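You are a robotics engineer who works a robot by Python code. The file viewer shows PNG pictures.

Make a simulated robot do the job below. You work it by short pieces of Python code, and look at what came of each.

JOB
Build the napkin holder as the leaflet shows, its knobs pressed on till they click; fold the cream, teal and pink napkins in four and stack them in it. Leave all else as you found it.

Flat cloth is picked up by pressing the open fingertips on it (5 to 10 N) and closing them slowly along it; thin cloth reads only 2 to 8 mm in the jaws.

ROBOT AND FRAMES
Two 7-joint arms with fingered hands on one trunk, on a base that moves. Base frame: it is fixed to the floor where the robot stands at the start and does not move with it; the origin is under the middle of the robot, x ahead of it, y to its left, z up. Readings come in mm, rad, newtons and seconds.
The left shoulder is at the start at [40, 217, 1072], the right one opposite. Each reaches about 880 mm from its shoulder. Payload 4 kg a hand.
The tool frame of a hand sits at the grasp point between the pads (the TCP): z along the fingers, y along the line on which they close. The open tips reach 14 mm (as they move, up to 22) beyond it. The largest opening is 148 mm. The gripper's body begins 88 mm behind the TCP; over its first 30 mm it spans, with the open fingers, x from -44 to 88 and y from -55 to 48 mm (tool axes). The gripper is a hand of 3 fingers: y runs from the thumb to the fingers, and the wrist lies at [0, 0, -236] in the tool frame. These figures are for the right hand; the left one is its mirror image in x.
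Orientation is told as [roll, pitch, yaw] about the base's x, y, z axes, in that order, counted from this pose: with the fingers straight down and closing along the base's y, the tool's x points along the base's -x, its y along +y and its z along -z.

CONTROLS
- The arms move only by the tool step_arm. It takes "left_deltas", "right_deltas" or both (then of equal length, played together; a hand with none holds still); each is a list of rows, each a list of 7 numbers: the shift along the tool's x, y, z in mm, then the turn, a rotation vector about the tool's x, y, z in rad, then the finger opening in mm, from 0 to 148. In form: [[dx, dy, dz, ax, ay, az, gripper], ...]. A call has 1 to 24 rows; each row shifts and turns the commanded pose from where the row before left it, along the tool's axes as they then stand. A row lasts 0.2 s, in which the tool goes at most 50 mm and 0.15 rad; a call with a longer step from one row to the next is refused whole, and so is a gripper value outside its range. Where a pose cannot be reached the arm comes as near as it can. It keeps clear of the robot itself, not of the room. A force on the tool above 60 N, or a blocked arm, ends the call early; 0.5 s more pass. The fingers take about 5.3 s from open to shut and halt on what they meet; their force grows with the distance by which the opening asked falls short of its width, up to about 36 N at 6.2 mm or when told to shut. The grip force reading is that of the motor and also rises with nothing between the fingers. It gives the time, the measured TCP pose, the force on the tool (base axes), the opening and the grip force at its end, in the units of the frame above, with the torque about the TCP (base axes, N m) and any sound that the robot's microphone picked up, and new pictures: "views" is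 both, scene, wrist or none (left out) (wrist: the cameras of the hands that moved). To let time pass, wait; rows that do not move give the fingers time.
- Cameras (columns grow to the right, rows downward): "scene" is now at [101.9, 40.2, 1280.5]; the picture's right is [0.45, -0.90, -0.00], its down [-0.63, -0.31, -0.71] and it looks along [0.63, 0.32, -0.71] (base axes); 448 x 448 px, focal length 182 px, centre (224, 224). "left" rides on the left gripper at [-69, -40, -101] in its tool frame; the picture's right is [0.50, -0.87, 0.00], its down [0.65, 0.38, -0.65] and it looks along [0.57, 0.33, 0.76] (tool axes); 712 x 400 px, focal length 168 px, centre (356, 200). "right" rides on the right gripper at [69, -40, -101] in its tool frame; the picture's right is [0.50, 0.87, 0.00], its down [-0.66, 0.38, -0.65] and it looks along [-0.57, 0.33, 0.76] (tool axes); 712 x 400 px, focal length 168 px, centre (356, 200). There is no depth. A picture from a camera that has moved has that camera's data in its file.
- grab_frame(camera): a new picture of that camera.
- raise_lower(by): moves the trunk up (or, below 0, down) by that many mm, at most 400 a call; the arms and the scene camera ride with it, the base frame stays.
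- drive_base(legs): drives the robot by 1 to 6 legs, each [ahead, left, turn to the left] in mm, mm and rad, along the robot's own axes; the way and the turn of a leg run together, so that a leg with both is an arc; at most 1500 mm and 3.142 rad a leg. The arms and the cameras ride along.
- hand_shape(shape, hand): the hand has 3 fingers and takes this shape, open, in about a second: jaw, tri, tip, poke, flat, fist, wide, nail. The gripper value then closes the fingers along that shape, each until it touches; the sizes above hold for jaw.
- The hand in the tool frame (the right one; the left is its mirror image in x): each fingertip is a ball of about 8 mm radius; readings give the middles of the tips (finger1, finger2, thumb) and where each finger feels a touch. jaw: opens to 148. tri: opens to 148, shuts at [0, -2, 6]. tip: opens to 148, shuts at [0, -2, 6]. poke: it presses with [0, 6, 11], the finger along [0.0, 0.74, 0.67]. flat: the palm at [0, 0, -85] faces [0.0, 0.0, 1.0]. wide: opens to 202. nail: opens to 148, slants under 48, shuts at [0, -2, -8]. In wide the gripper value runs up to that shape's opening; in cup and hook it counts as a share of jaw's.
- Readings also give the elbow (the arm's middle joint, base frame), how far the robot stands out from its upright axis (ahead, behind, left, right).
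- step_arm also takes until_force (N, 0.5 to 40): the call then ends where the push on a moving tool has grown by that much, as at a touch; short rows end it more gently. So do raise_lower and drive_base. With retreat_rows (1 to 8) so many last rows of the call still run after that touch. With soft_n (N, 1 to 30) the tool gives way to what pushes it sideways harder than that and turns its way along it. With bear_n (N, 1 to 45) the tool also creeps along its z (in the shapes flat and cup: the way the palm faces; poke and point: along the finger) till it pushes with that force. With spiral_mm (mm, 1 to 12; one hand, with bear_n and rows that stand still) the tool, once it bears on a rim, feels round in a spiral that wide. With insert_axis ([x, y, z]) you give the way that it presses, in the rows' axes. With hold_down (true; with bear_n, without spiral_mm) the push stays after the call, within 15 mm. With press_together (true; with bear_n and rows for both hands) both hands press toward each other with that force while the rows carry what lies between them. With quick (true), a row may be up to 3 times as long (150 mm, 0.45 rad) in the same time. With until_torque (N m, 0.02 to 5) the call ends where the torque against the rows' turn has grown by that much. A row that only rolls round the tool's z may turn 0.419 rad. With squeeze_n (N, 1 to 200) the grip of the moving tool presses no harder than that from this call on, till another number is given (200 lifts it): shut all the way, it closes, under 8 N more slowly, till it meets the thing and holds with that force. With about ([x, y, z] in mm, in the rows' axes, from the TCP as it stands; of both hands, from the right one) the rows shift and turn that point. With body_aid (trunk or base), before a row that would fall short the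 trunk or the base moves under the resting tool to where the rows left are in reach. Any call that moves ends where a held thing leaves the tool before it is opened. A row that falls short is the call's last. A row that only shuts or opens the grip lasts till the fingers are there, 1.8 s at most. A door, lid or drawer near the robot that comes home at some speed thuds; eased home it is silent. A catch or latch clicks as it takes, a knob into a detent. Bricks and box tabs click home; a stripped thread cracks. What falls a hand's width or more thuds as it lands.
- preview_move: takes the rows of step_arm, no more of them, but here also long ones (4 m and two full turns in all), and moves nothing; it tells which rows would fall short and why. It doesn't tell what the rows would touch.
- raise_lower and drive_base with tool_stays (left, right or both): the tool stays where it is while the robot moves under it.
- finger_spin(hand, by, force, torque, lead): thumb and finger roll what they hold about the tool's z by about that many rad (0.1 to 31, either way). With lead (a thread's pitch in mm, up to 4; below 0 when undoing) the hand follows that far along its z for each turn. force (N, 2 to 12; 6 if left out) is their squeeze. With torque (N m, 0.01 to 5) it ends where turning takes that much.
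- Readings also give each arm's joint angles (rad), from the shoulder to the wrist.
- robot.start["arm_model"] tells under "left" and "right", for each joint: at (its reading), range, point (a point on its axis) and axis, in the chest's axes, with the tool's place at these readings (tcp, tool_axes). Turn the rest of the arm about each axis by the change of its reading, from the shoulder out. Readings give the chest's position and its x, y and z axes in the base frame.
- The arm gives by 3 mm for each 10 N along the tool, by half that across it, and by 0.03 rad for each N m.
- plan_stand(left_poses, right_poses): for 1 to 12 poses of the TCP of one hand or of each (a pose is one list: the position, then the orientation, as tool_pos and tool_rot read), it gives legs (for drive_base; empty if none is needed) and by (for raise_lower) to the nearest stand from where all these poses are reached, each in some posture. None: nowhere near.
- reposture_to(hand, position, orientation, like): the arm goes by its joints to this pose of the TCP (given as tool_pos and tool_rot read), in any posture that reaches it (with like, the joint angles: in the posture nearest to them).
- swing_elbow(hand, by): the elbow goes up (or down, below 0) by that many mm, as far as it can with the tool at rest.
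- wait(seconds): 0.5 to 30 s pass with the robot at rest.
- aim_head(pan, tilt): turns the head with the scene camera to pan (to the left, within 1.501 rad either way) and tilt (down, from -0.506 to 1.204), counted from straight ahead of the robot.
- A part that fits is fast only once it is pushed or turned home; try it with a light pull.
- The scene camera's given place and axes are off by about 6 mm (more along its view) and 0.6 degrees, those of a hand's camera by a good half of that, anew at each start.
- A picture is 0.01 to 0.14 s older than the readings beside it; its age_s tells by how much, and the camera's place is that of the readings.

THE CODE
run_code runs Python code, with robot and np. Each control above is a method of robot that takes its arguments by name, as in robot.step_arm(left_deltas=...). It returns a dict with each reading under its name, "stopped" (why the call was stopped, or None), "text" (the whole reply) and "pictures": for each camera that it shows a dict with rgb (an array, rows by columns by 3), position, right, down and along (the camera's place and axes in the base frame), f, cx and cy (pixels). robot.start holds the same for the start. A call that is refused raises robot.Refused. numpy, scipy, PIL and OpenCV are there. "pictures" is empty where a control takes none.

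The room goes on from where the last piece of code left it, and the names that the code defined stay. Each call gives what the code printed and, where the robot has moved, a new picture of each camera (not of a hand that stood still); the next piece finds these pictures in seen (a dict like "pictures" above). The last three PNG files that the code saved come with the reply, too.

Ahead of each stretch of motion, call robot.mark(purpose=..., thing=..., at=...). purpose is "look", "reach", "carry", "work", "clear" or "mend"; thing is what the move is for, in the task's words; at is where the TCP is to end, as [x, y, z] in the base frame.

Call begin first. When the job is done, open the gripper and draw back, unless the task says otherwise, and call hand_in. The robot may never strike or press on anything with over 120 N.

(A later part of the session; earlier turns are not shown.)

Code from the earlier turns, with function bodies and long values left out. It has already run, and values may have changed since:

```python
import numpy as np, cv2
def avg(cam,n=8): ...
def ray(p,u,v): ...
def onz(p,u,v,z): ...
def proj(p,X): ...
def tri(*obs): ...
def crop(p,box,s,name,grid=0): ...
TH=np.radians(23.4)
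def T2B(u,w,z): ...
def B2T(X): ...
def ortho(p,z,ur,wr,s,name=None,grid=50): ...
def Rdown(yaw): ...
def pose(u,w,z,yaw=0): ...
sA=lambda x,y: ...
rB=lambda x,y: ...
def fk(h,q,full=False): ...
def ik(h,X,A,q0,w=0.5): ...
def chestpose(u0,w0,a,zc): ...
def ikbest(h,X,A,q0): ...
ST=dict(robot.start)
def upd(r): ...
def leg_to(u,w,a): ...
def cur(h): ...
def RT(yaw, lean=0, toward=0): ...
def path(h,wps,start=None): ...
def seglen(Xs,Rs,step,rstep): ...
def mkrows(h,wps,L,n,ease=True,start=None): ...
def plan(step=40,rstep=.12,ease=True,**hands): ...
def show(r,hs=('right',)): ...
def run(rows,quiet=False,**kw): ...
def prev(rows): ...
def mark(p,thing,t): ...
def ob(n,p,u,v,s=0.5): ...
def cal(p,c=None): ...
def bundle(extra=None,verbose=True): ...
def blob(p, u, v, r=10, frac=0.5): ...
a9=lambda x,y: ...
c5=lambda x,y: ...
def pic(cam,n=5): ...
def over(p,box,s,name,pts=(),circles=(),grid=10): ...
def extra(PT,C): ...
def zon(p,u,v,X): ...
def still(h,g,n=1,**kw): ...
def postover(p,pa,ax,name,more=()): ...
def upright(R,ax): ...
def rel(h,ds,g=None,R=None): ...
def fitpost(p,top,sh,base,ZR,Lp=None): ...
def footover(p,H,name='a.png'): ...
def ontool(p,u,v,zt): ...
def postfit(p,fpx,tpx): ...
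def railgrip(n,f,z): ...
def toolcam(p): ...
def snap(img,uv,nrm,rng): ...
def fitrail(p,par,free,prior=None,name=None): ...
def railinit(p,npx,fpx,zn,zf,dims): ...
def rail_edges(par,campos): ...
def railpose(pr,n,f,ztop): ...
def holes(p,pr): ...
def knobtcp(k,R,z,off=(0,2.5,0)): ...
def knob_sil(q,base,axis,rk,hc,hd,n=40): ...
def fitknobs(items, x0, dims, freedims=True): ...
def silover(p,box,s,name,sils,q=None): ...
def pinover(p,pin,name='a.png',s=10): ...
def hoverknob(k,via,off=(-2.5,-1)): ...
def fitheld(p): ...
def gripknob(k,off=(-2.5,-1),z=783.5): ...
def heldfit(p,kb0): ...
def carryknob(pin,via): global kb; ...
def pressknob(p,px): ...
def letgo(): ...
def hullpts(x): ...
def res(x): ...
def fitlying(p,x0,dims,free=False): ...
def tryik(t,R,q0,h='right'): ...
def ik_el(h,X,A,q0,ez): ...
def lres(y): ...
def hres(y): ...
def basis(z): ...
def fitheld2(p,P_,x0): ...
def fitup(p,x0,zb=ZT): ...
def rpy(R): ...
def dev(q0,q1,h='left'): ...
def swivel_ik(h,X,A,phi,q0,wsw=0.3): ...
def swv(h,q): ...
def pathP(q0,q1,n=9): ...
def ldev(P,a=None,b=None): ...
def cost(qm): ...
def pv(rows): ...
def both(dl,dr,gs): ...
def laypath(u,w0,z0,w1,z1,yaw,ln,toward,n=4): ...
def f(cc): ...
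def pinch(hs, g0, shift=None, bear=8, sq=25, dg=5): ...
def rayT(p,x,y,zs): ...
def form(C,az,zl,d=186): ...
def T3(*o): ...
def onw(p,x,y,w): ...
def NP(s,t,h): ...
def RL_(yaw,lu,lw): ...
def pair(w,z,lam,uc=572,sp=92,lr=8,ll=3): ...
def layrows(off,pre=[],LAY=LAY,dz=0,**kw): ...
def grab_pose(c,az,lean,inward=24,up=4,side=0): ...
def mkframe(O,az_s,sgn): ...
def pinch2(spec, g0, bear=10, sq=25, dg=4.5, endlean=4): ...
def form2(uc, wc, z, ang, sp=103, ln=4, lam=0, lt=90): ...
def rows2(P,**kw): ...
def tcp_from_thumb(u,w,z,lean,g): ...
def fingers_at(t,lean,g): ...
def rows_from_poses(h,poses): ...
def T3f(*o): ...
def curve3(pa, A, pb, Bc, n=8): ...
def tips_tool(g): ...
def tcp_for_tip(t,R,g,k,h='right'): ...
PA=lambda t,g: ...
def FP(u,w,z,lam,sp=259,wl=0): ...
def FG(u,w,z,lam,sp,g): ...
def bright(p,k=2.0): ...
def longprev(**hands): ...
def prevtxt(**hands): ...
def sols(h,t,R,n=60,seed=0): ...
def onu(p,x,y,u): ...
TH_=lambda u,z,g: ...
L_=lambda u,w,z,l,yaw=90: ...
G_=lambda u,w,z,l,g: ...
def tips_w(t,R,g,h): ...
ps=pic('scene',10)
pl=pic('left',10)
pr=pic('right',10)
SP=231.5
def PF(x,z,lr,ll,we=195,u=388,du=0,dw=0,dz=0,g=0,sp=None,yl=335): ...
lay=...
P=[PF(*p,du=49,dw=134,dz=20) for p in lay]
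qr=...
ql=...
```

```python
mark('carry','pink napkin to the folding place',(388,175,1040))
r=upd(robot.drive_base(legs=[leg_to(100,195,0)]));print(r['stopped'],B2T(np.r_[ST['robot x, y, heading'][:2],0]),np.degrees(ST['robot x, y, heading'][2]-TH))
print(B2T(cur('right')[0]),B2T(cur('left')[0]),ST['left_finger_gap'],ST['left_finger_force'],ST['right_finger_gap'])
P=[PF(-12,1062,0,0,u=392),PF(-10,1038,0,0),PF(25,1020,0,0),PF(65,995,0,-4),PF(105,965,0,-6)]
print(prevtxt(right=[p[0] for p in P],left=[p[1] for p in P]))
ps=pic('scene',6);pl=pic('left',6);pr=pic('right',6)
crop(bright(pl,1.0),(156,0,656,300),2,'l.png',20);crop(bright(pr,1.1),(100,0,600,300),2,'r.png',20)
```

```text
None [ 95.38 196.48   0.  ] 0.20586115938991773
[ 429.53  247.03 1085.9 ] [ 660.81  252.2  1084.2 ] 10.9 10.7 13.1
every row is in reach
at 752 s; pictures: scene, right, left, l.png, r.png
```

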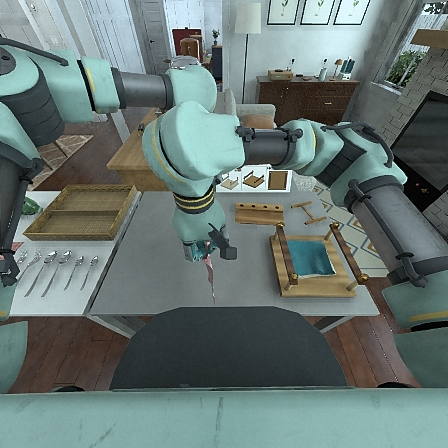

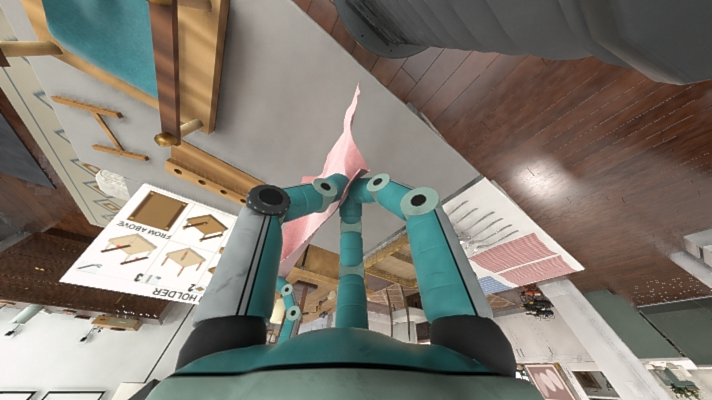

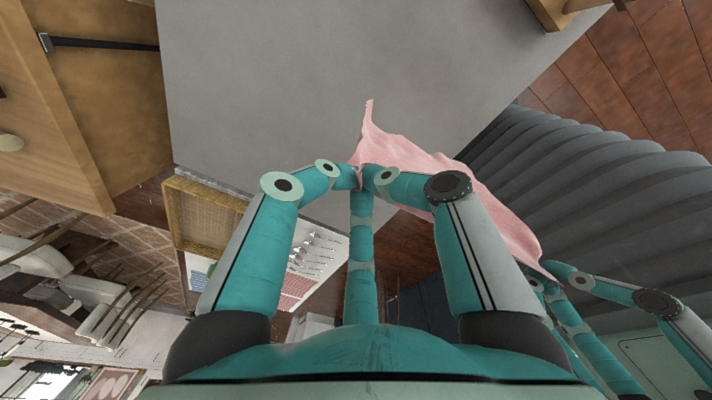

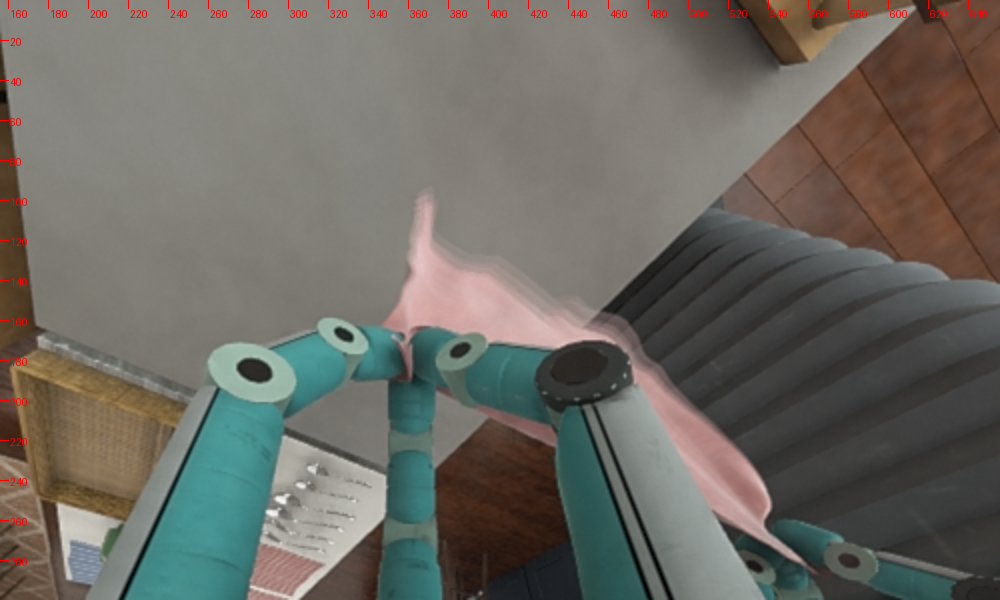

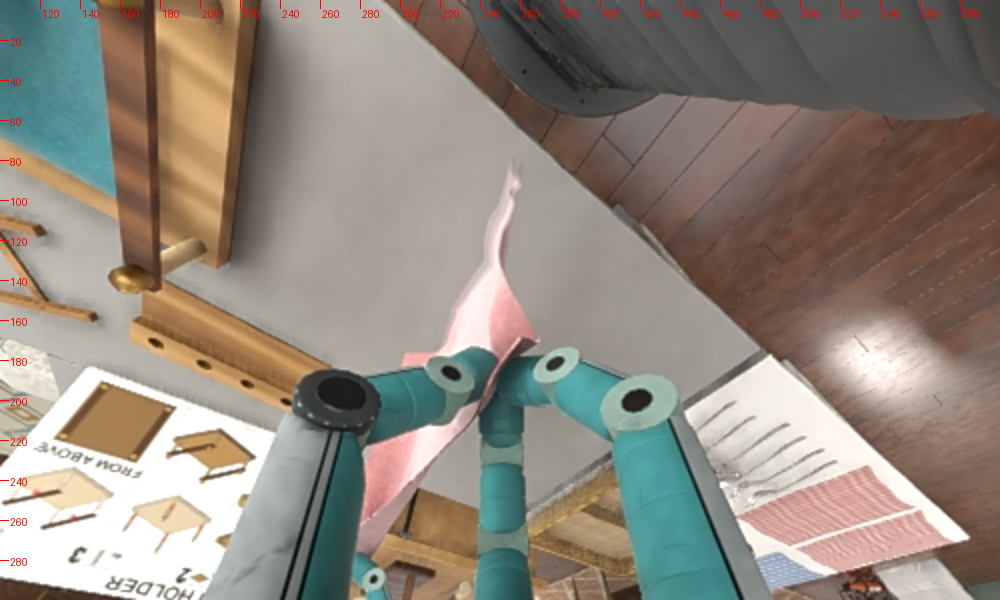

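```python
mark('work','fold the pink napkin in half',(388,300,965))
P=[PF(5,1066,0,0,u=396),PF(-12,1044,0,0),PF(-5,1032,0,0),PF(28,1019,0,0),PF(65,995,0,-4),PF(105,965,0,-6)]
r=run(rows2(P,step=15,rstep=.08))
ps=pic('scene',8);pl=pic('left',8);pr=pic('right',8)
crop(bright(ps,1.2),(100,170,280,330),5,'s.png',20);crop(bright(pl,1.0),(156,0,656,300),2,'l.png',20);crop(bright(pr,1.1),(100,0,600,300),2,'r.png',20)
```

```text
right T [387.64 300.03 965.  ] rpy [-0.   -2.01  5.02] F [ 0.1  -0.26  0.4 ] M [0.08, -0.01, 0.0] gap 13.1 gf 25.2 q [1.363, -0.11, -1.466, 2.03, 2.208, -2.244, 1.255]
left T [618.78 300.36 964.8 ] rpy [ -5.61  -2.52 -24.78] F [-0.42 -1.23  1.2 ] M [0.2, 0.05, 0.0] gap 10.9 gf 10.8 q [1.824, 0.447, -2.033, 1.648, 2.203, -1.316, 2.594]
t 756.8 stopped None ["left joints allow a turn about the tool's z of: [6.283, -0.873]", "right joints allow a turn about the tool's z of: [2.443, -4.538]"]
at 757 s; pictures: scene, right, left, s.png, l.png, r.png
```

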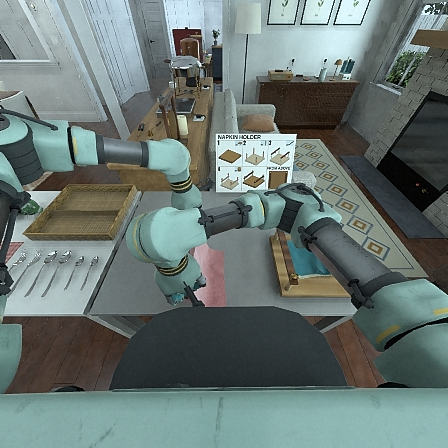

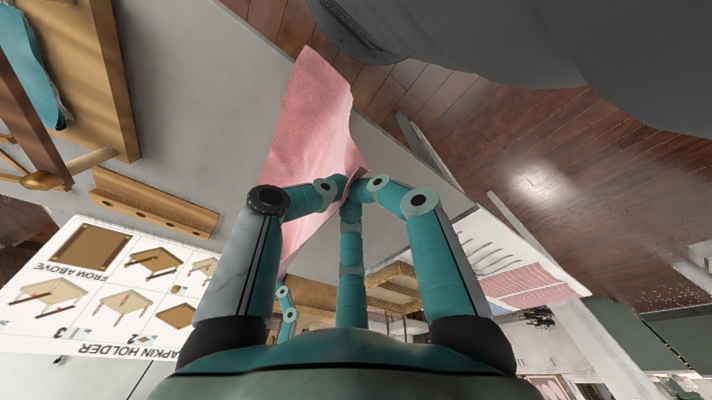

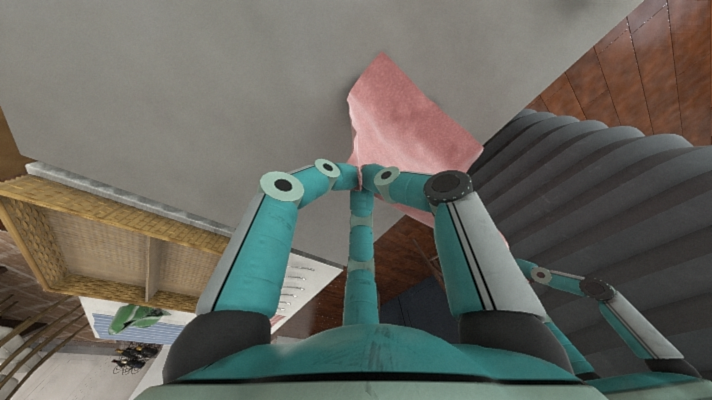

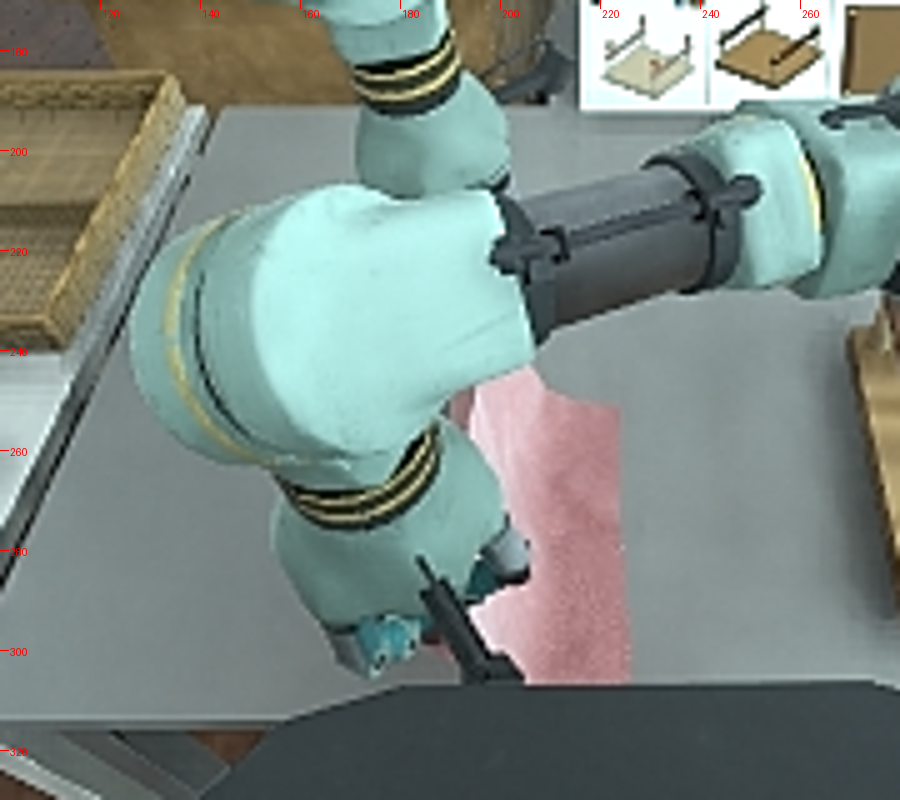

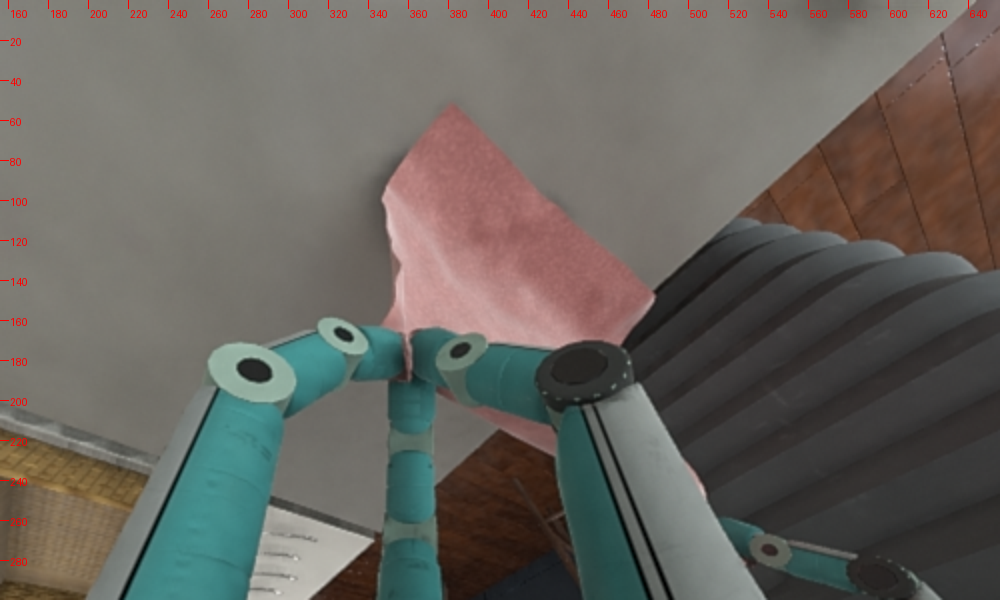

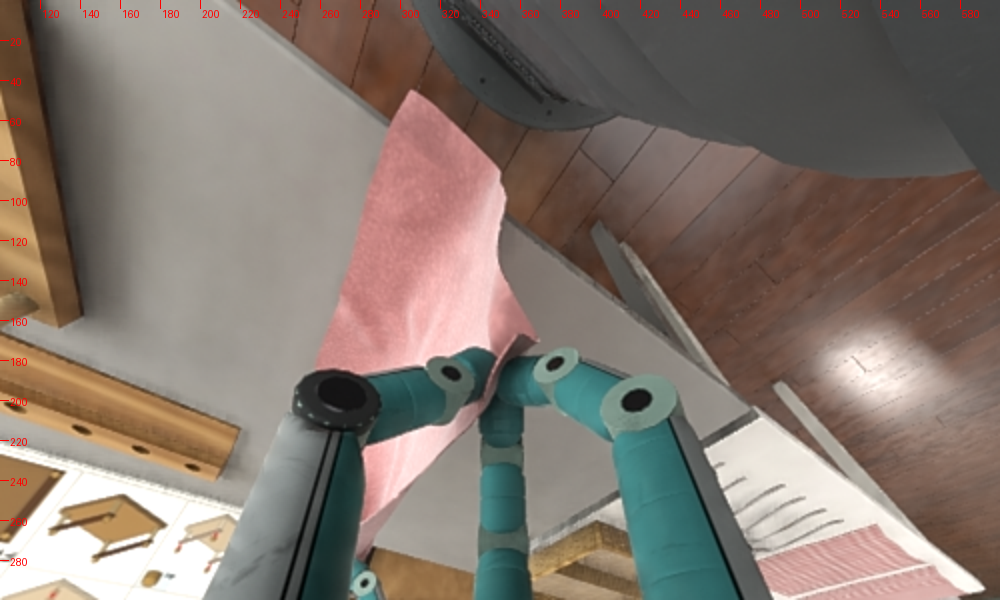

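```python
print('far',rayT(pl,382.5,51.5,[763]),rayT(ps,223.5,251,[763]),T3f((pl,382.5,51.5),(ps,223.5,251)))
print('near',rayT(pr,306,44.5,[750,760,770]),rayT(pl,483,147,[763]),T3f((pr,306,44.5),(pl,483,147)))
print('edge',rayT(pr,295,63,[763]),rayT(pr,280,115,[763]),rayT(pr,260,180,[763]))
ortho(cal(pr),762,(330,680),(120,420),3,'o.png');ortho(cal(pl),762,(330,680),(120,420),3,'o2.png')
```

```text
far [array([634., 202., 763.])] [array([638., 202., 763.])] (array([634.9, 202.1, 767.7]), [0.4, 0.4])
near [array([360., 196., 750.]), array([359., 198., 760.]), array([358., 200., 770.])] [array([388., 194., 763.])] (array([362.6, 190.3, 733.8]), [2.3, 2.3])
edge [array([385., 193., 763.])] [array([464., 197., 763.])] [array([622., 203., 763.])]
at 757 s; pictures: o.png, o2.png
```

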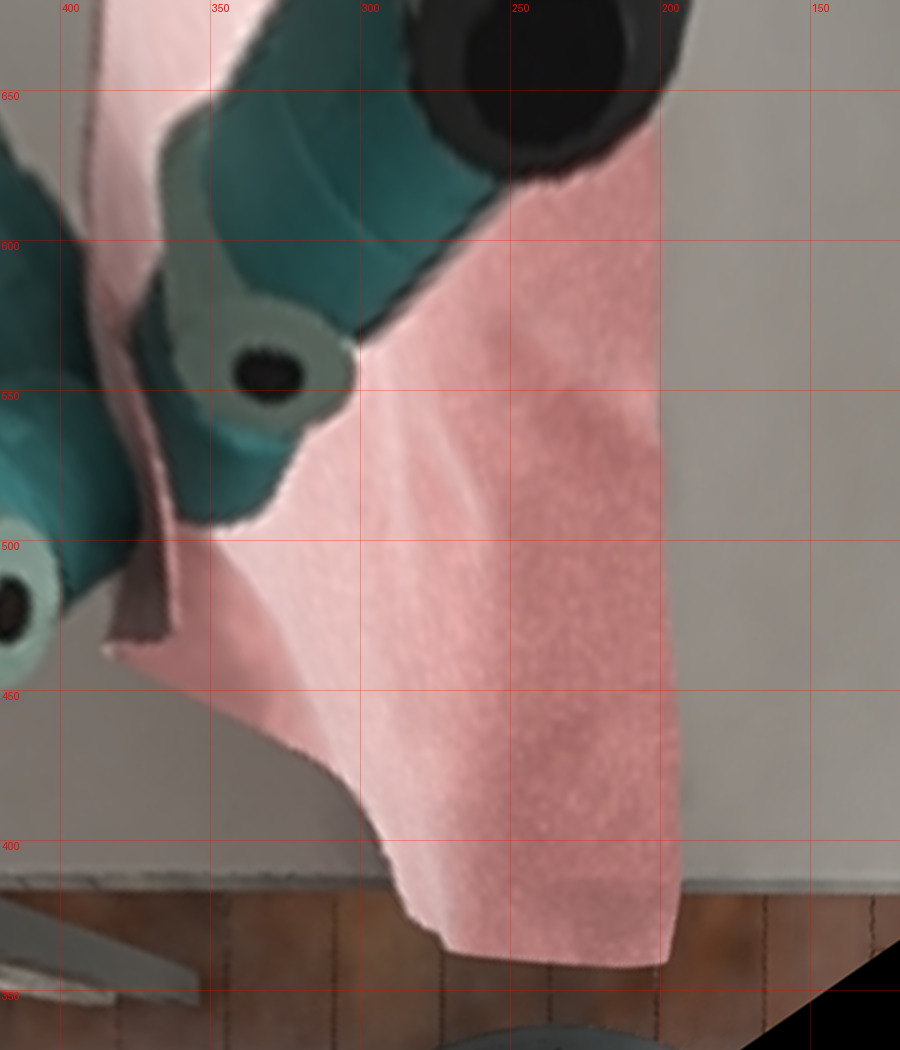

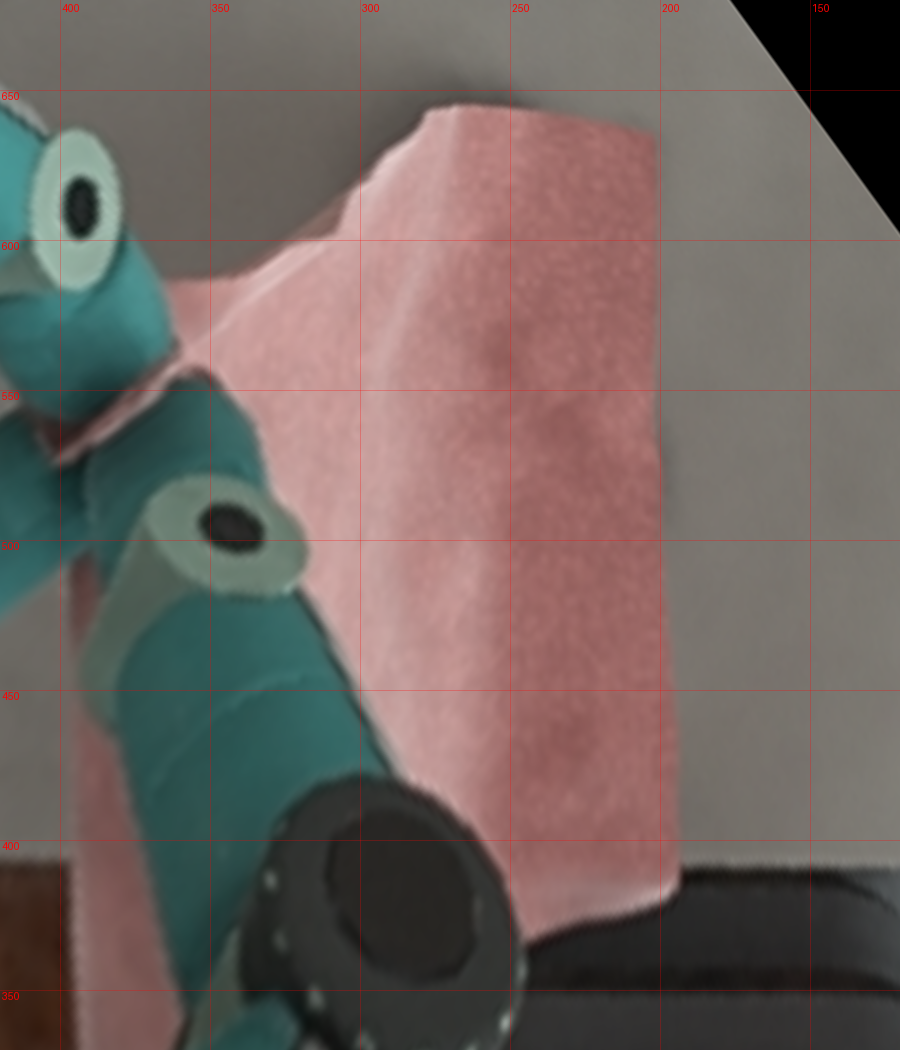

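```python
P=[PF(150,925,2,-6,u=387),PF(190,872,4,-4,u=386),PF(170,880,6,2,u=385),PF(122,880,12,12,u=383),PF(75,858,20,21,u=381)]
print(prevtxt(right=[p[0] for p in P],left=[p[1] for p in P]))
r=run(rows2(P,step=16,rstep=.08))
print(B2T(np.array(ST['right_elbow'])),B2T(np.array(ST['left_elbow'])))
ps=pic('scene',8);pl=pic('left',8);pr=pic('right',8)
crop(bright(ps,1.2),(100,170,280,330),5,'s.png',20);crop(bright(pl,1.0),(156,0,656,300),2,'l.png',20);crop(bright(pr,1.1),(100,0,600,300),2,'r.png',20)
```

```text
every row is in reach
right T [381.01 269.11 857.5 ] rpy [19.48 -3.9   4.1 ] F [-0.26 -0.1  -1.1 ] M [0.11, -0.05, -0.01] gap 13.1 gf 25.1 q [0.77, 0.195, -1.316, 2.244, 1.566, -2.15, 0.834]
left T [612.68 268.89 858.1 ] rpy [ 19.42   8.82 -23.92] F [-0.48 -1.86  1.  ] M [0.22, 0.03, 0.02] gap 10.9 gf 10.9 q [1.674, -0.005, -2.264, 1.354, 2.178, -1.52, 2.855]
t 761.5 stopped None ["left joints allow a turn about the tool's z of: [6.283, -0.349]", "right joints allow a turn about the tool's z of: [2.094, -3.84]"]
[395.41 -63.24 966.  ] [ 502.17  387.43 1240.  ]
at 761 s; pictures: scene, right, left, s.png, l.png, r.png
```

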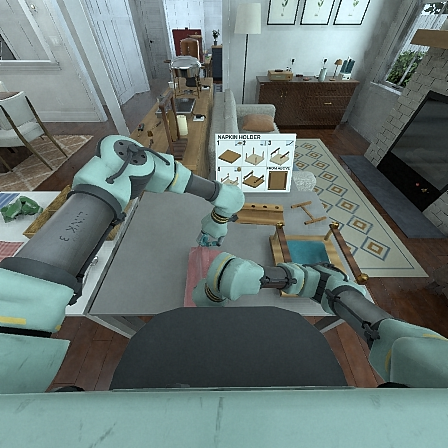

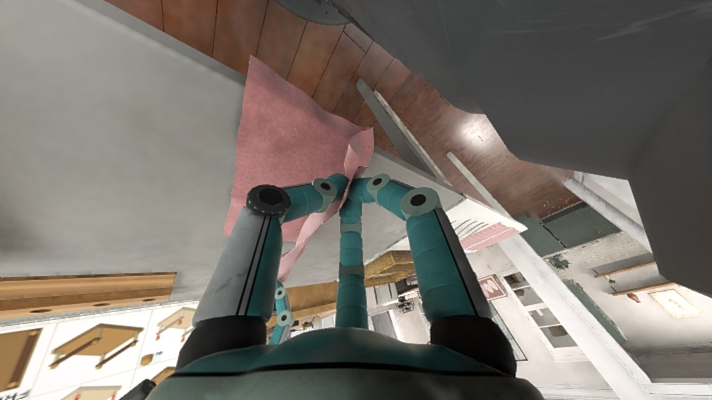

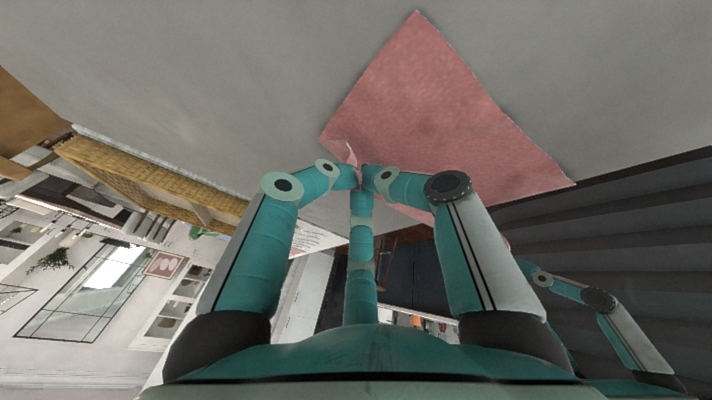

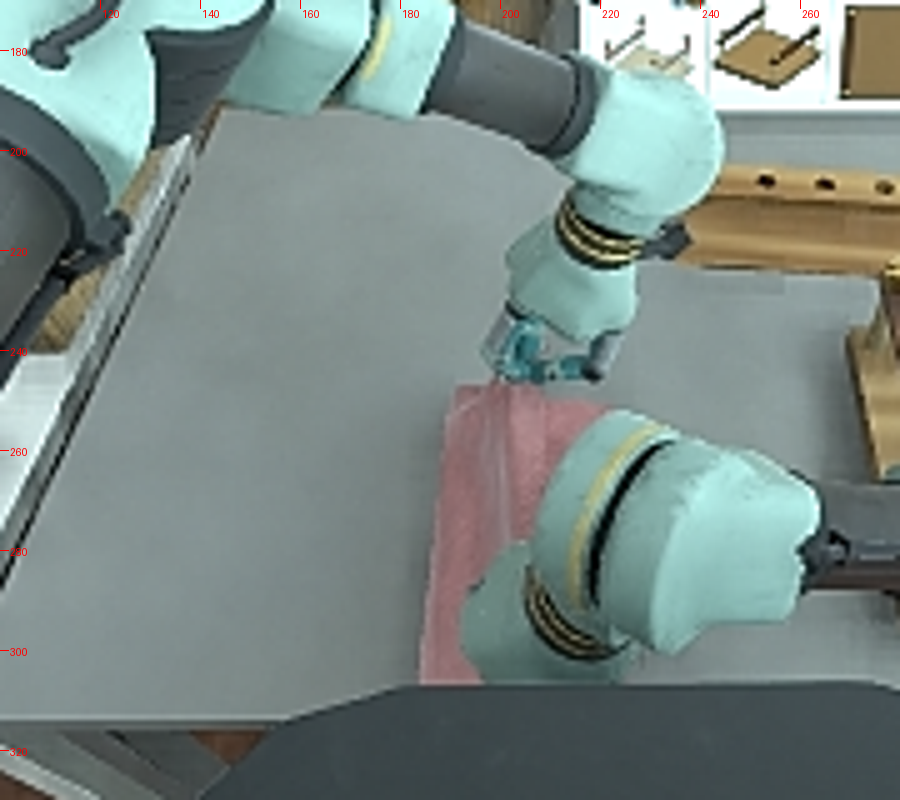

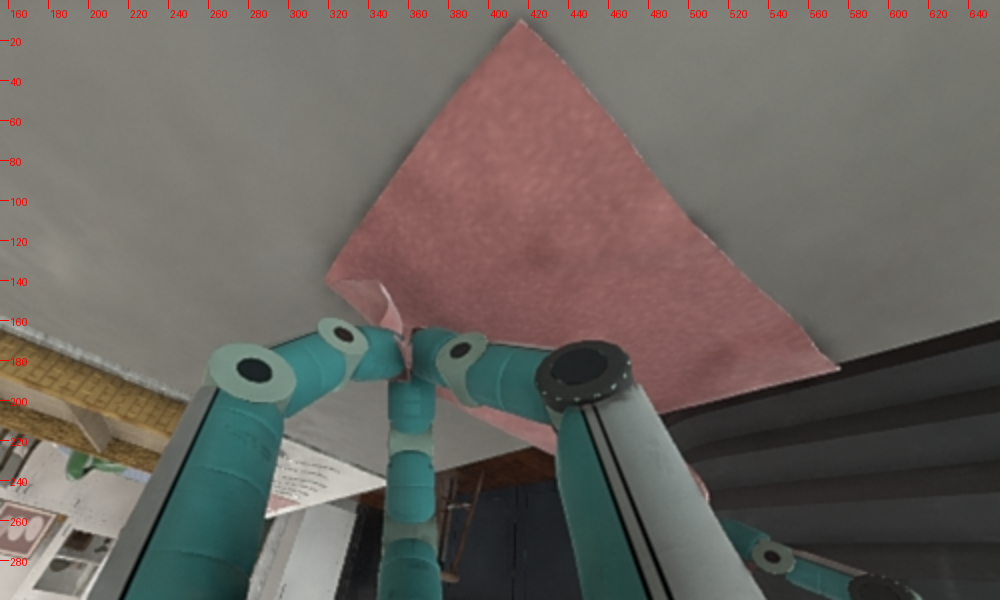

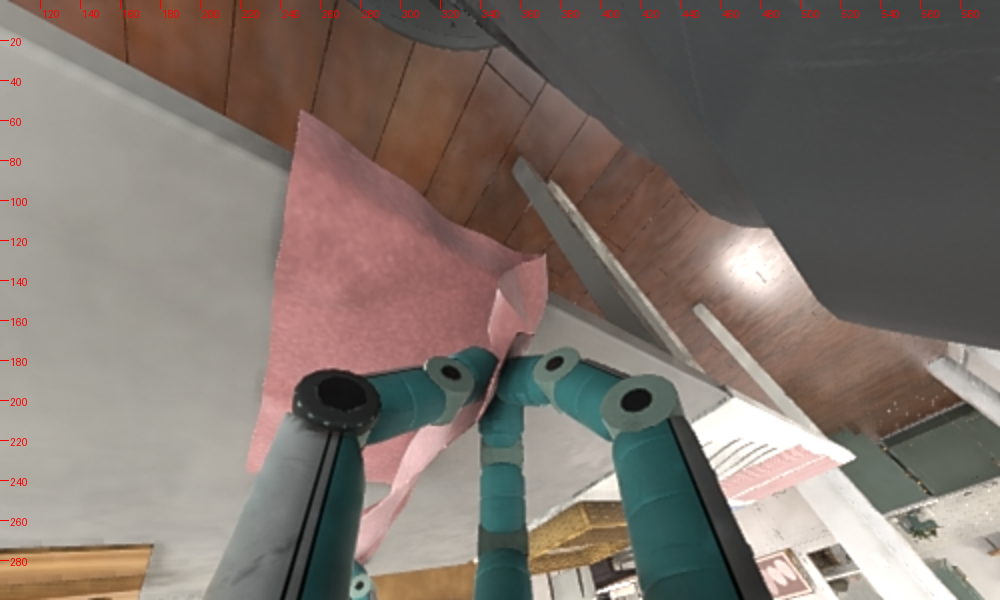

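```python
print('far corner',rayT(pl,416,9.5,[763]),T3f((pl,416,9.5),(pr,223,235)))
print('fold far',rayT(pl,319,141,[763,770]),T3f((pl,319,141),(ps,191,247)))
print('near corner',rayT(pr,250.5,55,[734,745,755]))
print('fold near',rayT(pr,373,127,[745,755,765]))
ortho(cal(pr),762,(330,680),(120,420),3,'o.png');ortho(cal(pl),762,(330,680),(120,420),3,'o2.png')
crop(bright(pl,1.0),(300,110,400,210),10,'l.png',10)
```

```text
far corner [array([636., 205., 763.])] (array([636. , 203.5, 762.5]), [1.5, 1.5])
fold far [array([646., 352., 763.]), array([647., 345., 770.])] (array([648. , 338.4, 778.4]), [1.5, 1.5])
near corner [array([371., 190., 734.]), array([367., 190., 745.]), array([364., 191., 755.])]
fold near [array([366., 325., 745.]), array([363., 318., 755.]), array([360., 311., 765.])]
at 761 s; pictures: o.png, o2.png, l.png
```

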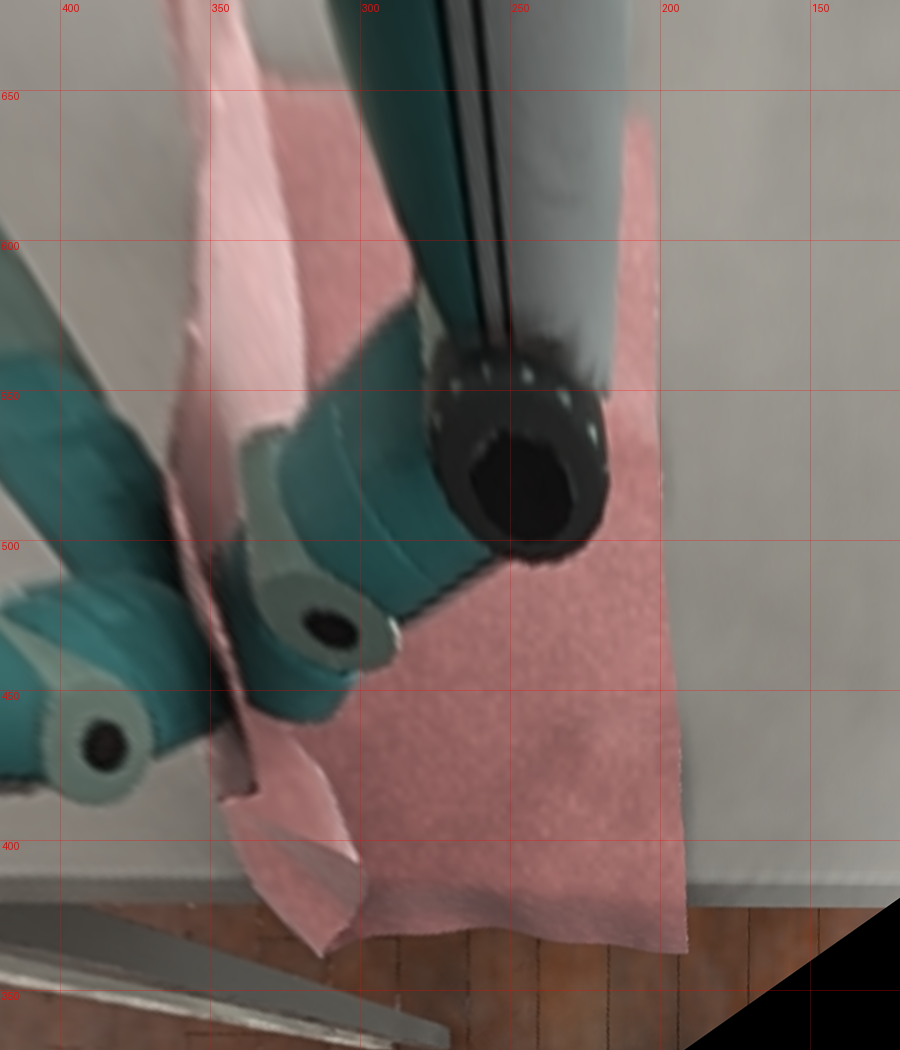

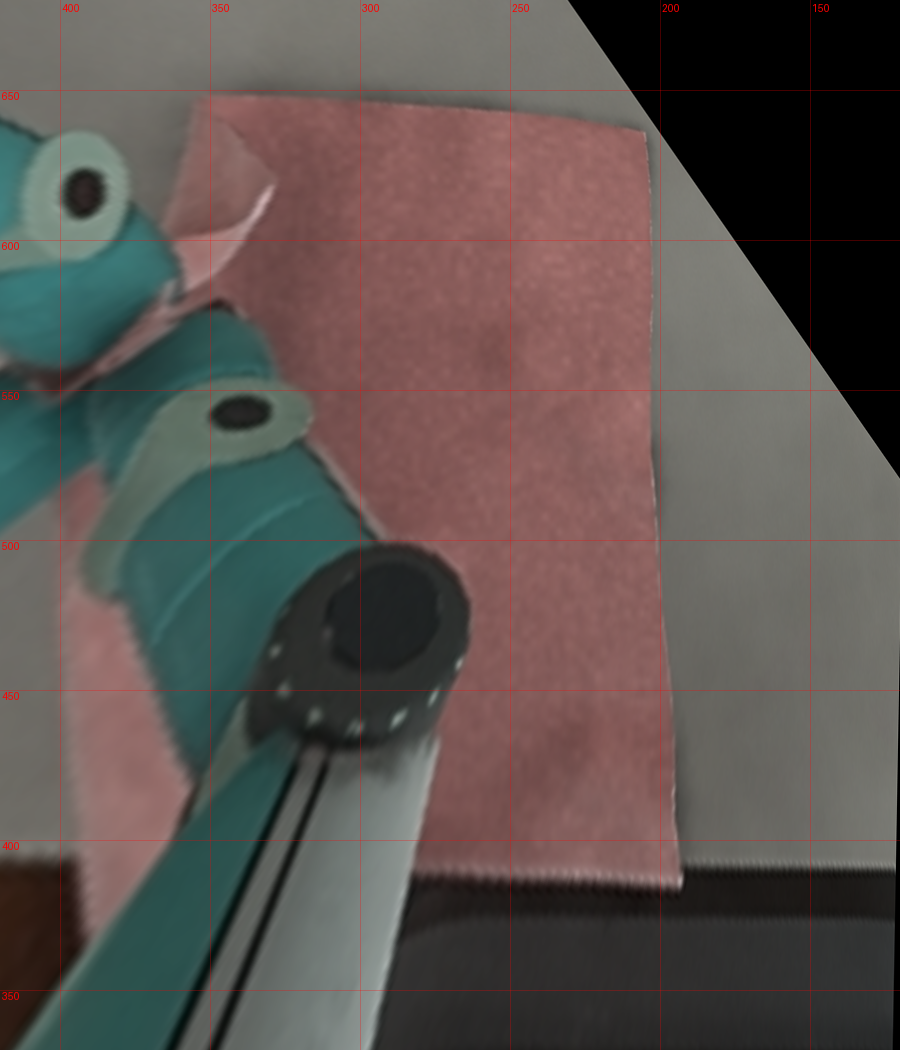

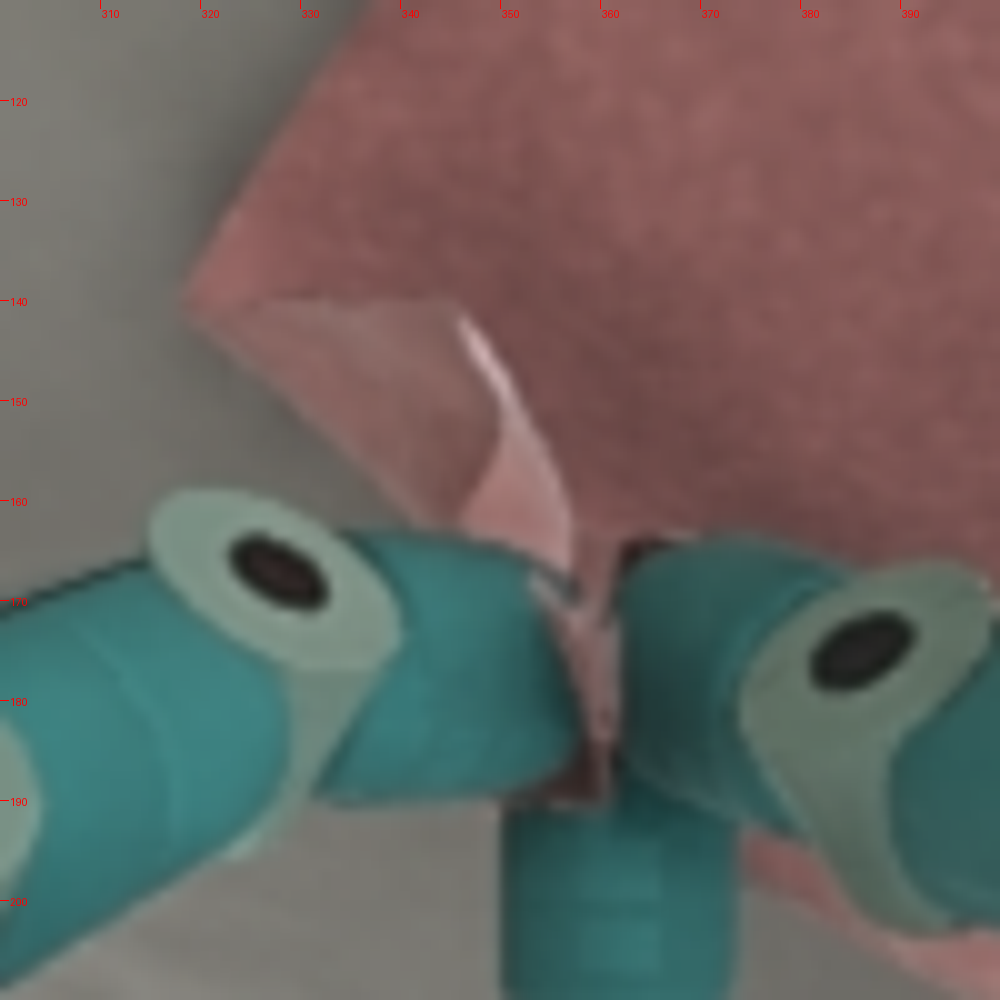

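```python
P=[PF(52,832,24,25,u=383,sp=233),PF(36,808,27,28,u=384,sp=234),PF(27,789,28,30,u=384,sp=235)]
print(prevtxt(right=[p[0] for p in P],left=[p[1] for p in P]))
r=run(rows2(P,step=12,rstep=.08))
print(B2T(np.array(ST['right_elbow'])),B2T(np.array(ST['left_elbow'])))
ps=pic('scene',8);pl=pic('left',8);pr=pic('right',8)
crop(bright(ps,1.2),(160,220,260,320),9,'s.png',20);crop(bright(pl,1.1),(256,60,656,300),3,'l.png',20);crop(bright(pr,1.1),(150,60,500,300),3,'r.png',20)
```

```text
every row is in reach
right T [383.82 221.7  789.6 ] rpy [28.02 -4.01  4.1 ] F [ 1.87  0.28 -1.1 ] M [0.03, 0.1, 0.07] gap 13.1 gf 25.5 q [0.438, 0.415, -1.114, 2.213, 1.258, -1.782, 0.246]
left T [619.71 222.7  789.3 ] rpy [ 27.67  12.09 -21.91] F [-1.18 -2.21 -0.2 ] M [0.29, 0.16, 0.09] gap 10.9 gf 10.8 q [1.372, -0.236, -2.189, 0.852, 2.131, -1.798, 2.855]
t 764.5 stopped None ["left joints allow a turn about the tool's z of: [5.934, -0.175]", "right joints allow a turn about the tool's z of: [2.967, -4.363]"]
[ 295.46 -143.11  915.  ] [ 475.88  304.01 1136.  ]
at 764 s; pictures: scene, right, left, s.png, l.png, r.png
```

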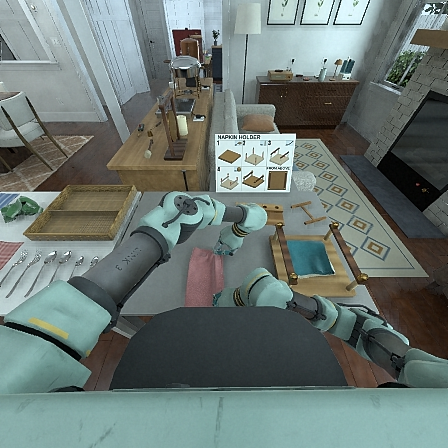

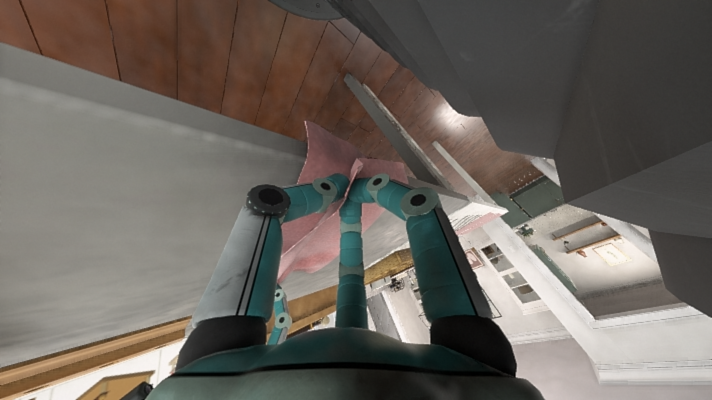

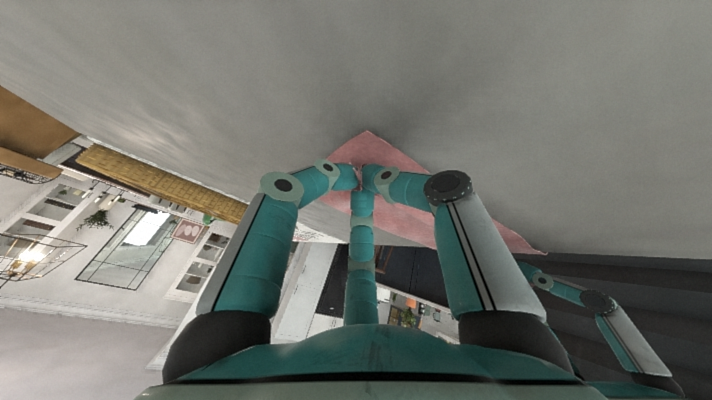

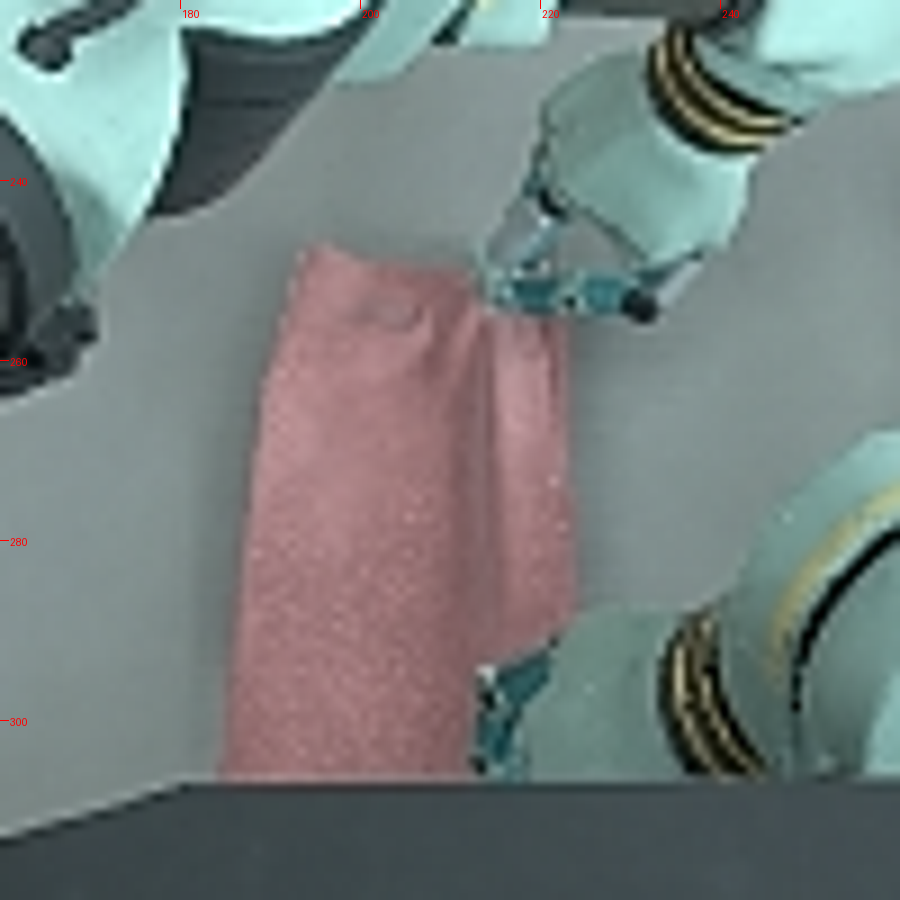

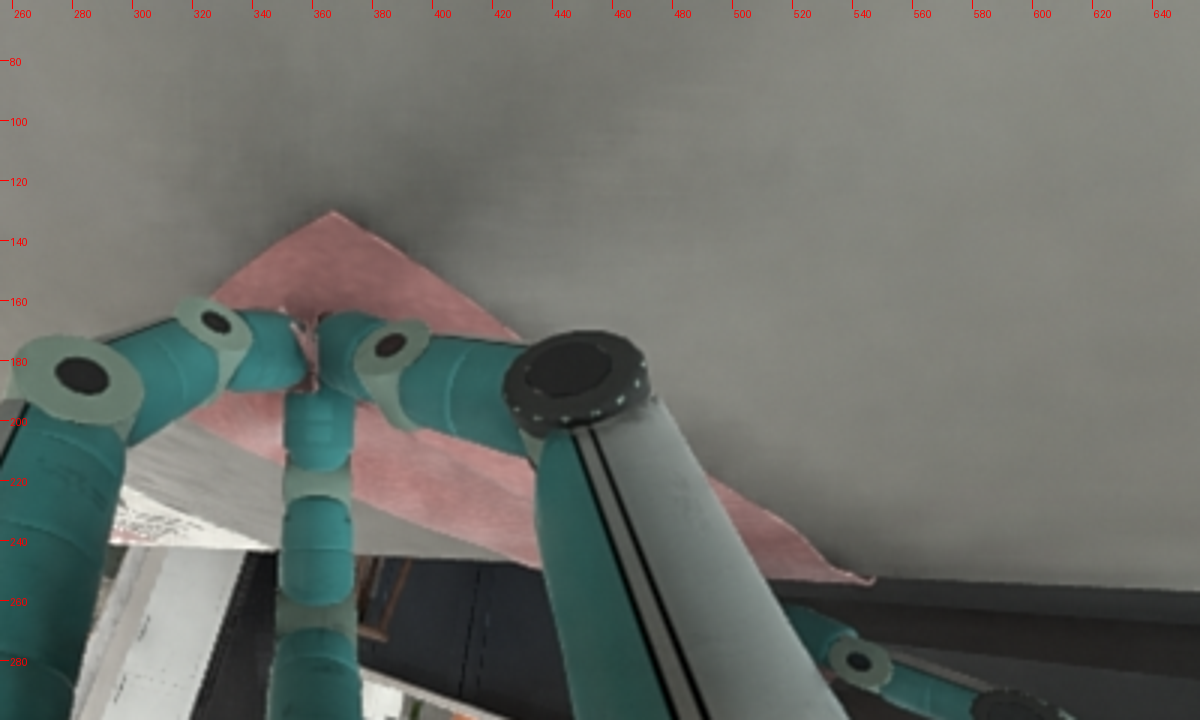

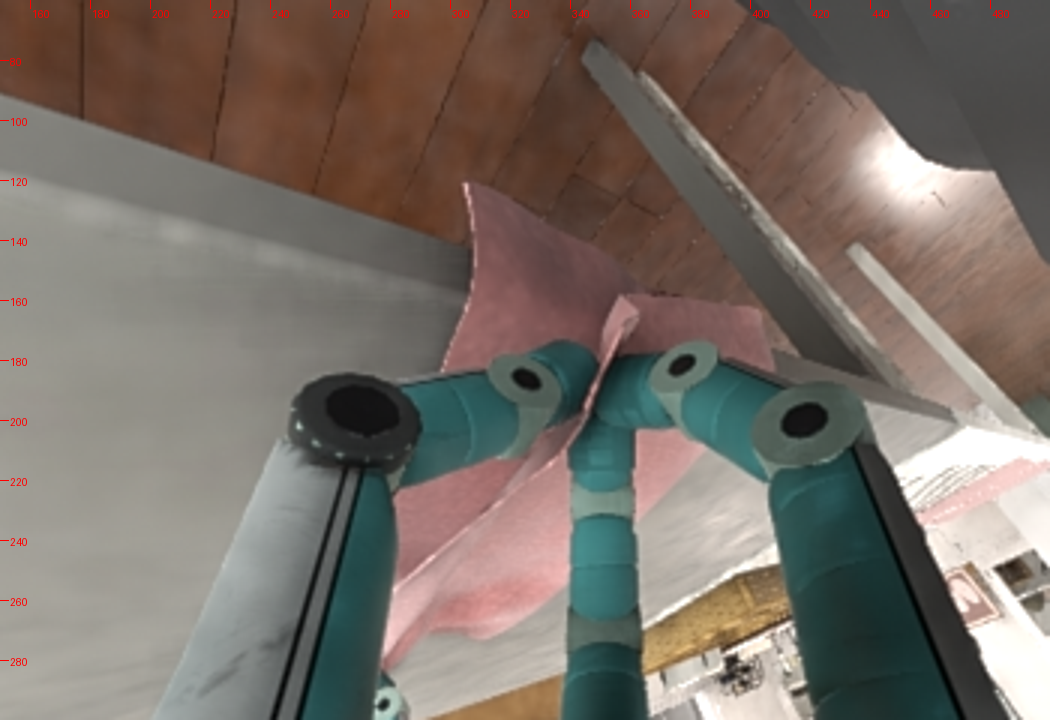

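```python
mark('clear','pink napkin folded in half',(384,170,830))
A=[PF(23,789,28,30,u=385,sp=233,g=0),PF(22,789,28,30,u=385,sp=233,g=16),PF(21,789,28,30,u=385,sp=233,g=24),PF(20,789,28,30,u=385,sp=233,g=26),PF(19,789,28,30,u=385,sp=233,g=26),
   PF(12,789,27,28,u=385,sp=233,g=26),PF(2,789,26,26,u=385,sp=233,g=26),PF(-8,790,24,23,u=385,sp=233,g=26),PF(-18,794,22,20,u=385,sp=234,g=26),PF(-26,805,20,16,u=385,sp=235,g=26),PF(-30,822,18,12,u=385,sp=236,g=26),PF(-30,842,16,8,u=385,sp=237,g=26),PF(-30,855,14,5,u=385,sp=238,g=26)]
rows={**rows_from_poses('right',[(p[0][0],p[0][1],float(p[0][2])) for p in A]),**rows_from_poses('left',[(p[1][0],p[1][1],float(p[1][2])) for p in A])}
pv(rows)
print(prevtxt(right=[p[0] for p in A],left=[p[1] for p in A]))
```

```text
every row is in reach
every row is in reach
at 764 s; pictures: scene
```

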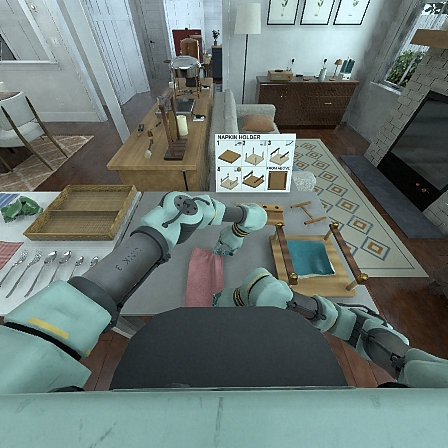

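```python
r=run(rows)
print(B2T(np.array(ST['right_elbow'])),B2T(np.array(ST['left_elbow'])))
ps=pic('scene',8);pl=pic('left',8);pr=pic('right',8)
crop(bright(ps,1.2),(160,220,260,320),9,'s.png',20);crop(bright(pl,1.1),(256,40,656,300),3,'l.png',20);crop(bright(pr,1.1),(150,40,500,300),3,'r.png',20)
```

```text
right T [384.98 164.97 855.3 ] rpy [13.69 -3.32  4.9 ] F [ 0.29 -0.34 -1.3 ] M [0.11, 0.08, 0.01] gap 25.6 gf 0.1 q [0.787, 0.447, -1.279, 2.398, 1.689, -2.189, 0.803]
left T [623.83 165.24 855.8 ] rpy [  4.41   1.89 -25.  ] F [-0.23 -0.77 -0.3 ] M [0.16, 0.02, 0.02] gap 26.2 gf 0.1 q [1.52, -0.014, -1.953, 1.211, 2.066, -1.511, 2.805]
t 767.6 stopped None ["left joints allow a turn about the tool's z of: [5.934, -0.524]", "right joints allow a turn about the tool's z of: [2.094, -4.014]"]
[ 385.11 -152.49  987.  ] [ 500.83  379.29 1193.  ]
at 768 s; pictures: scene, right, left, s.png, l.png, r.png
```

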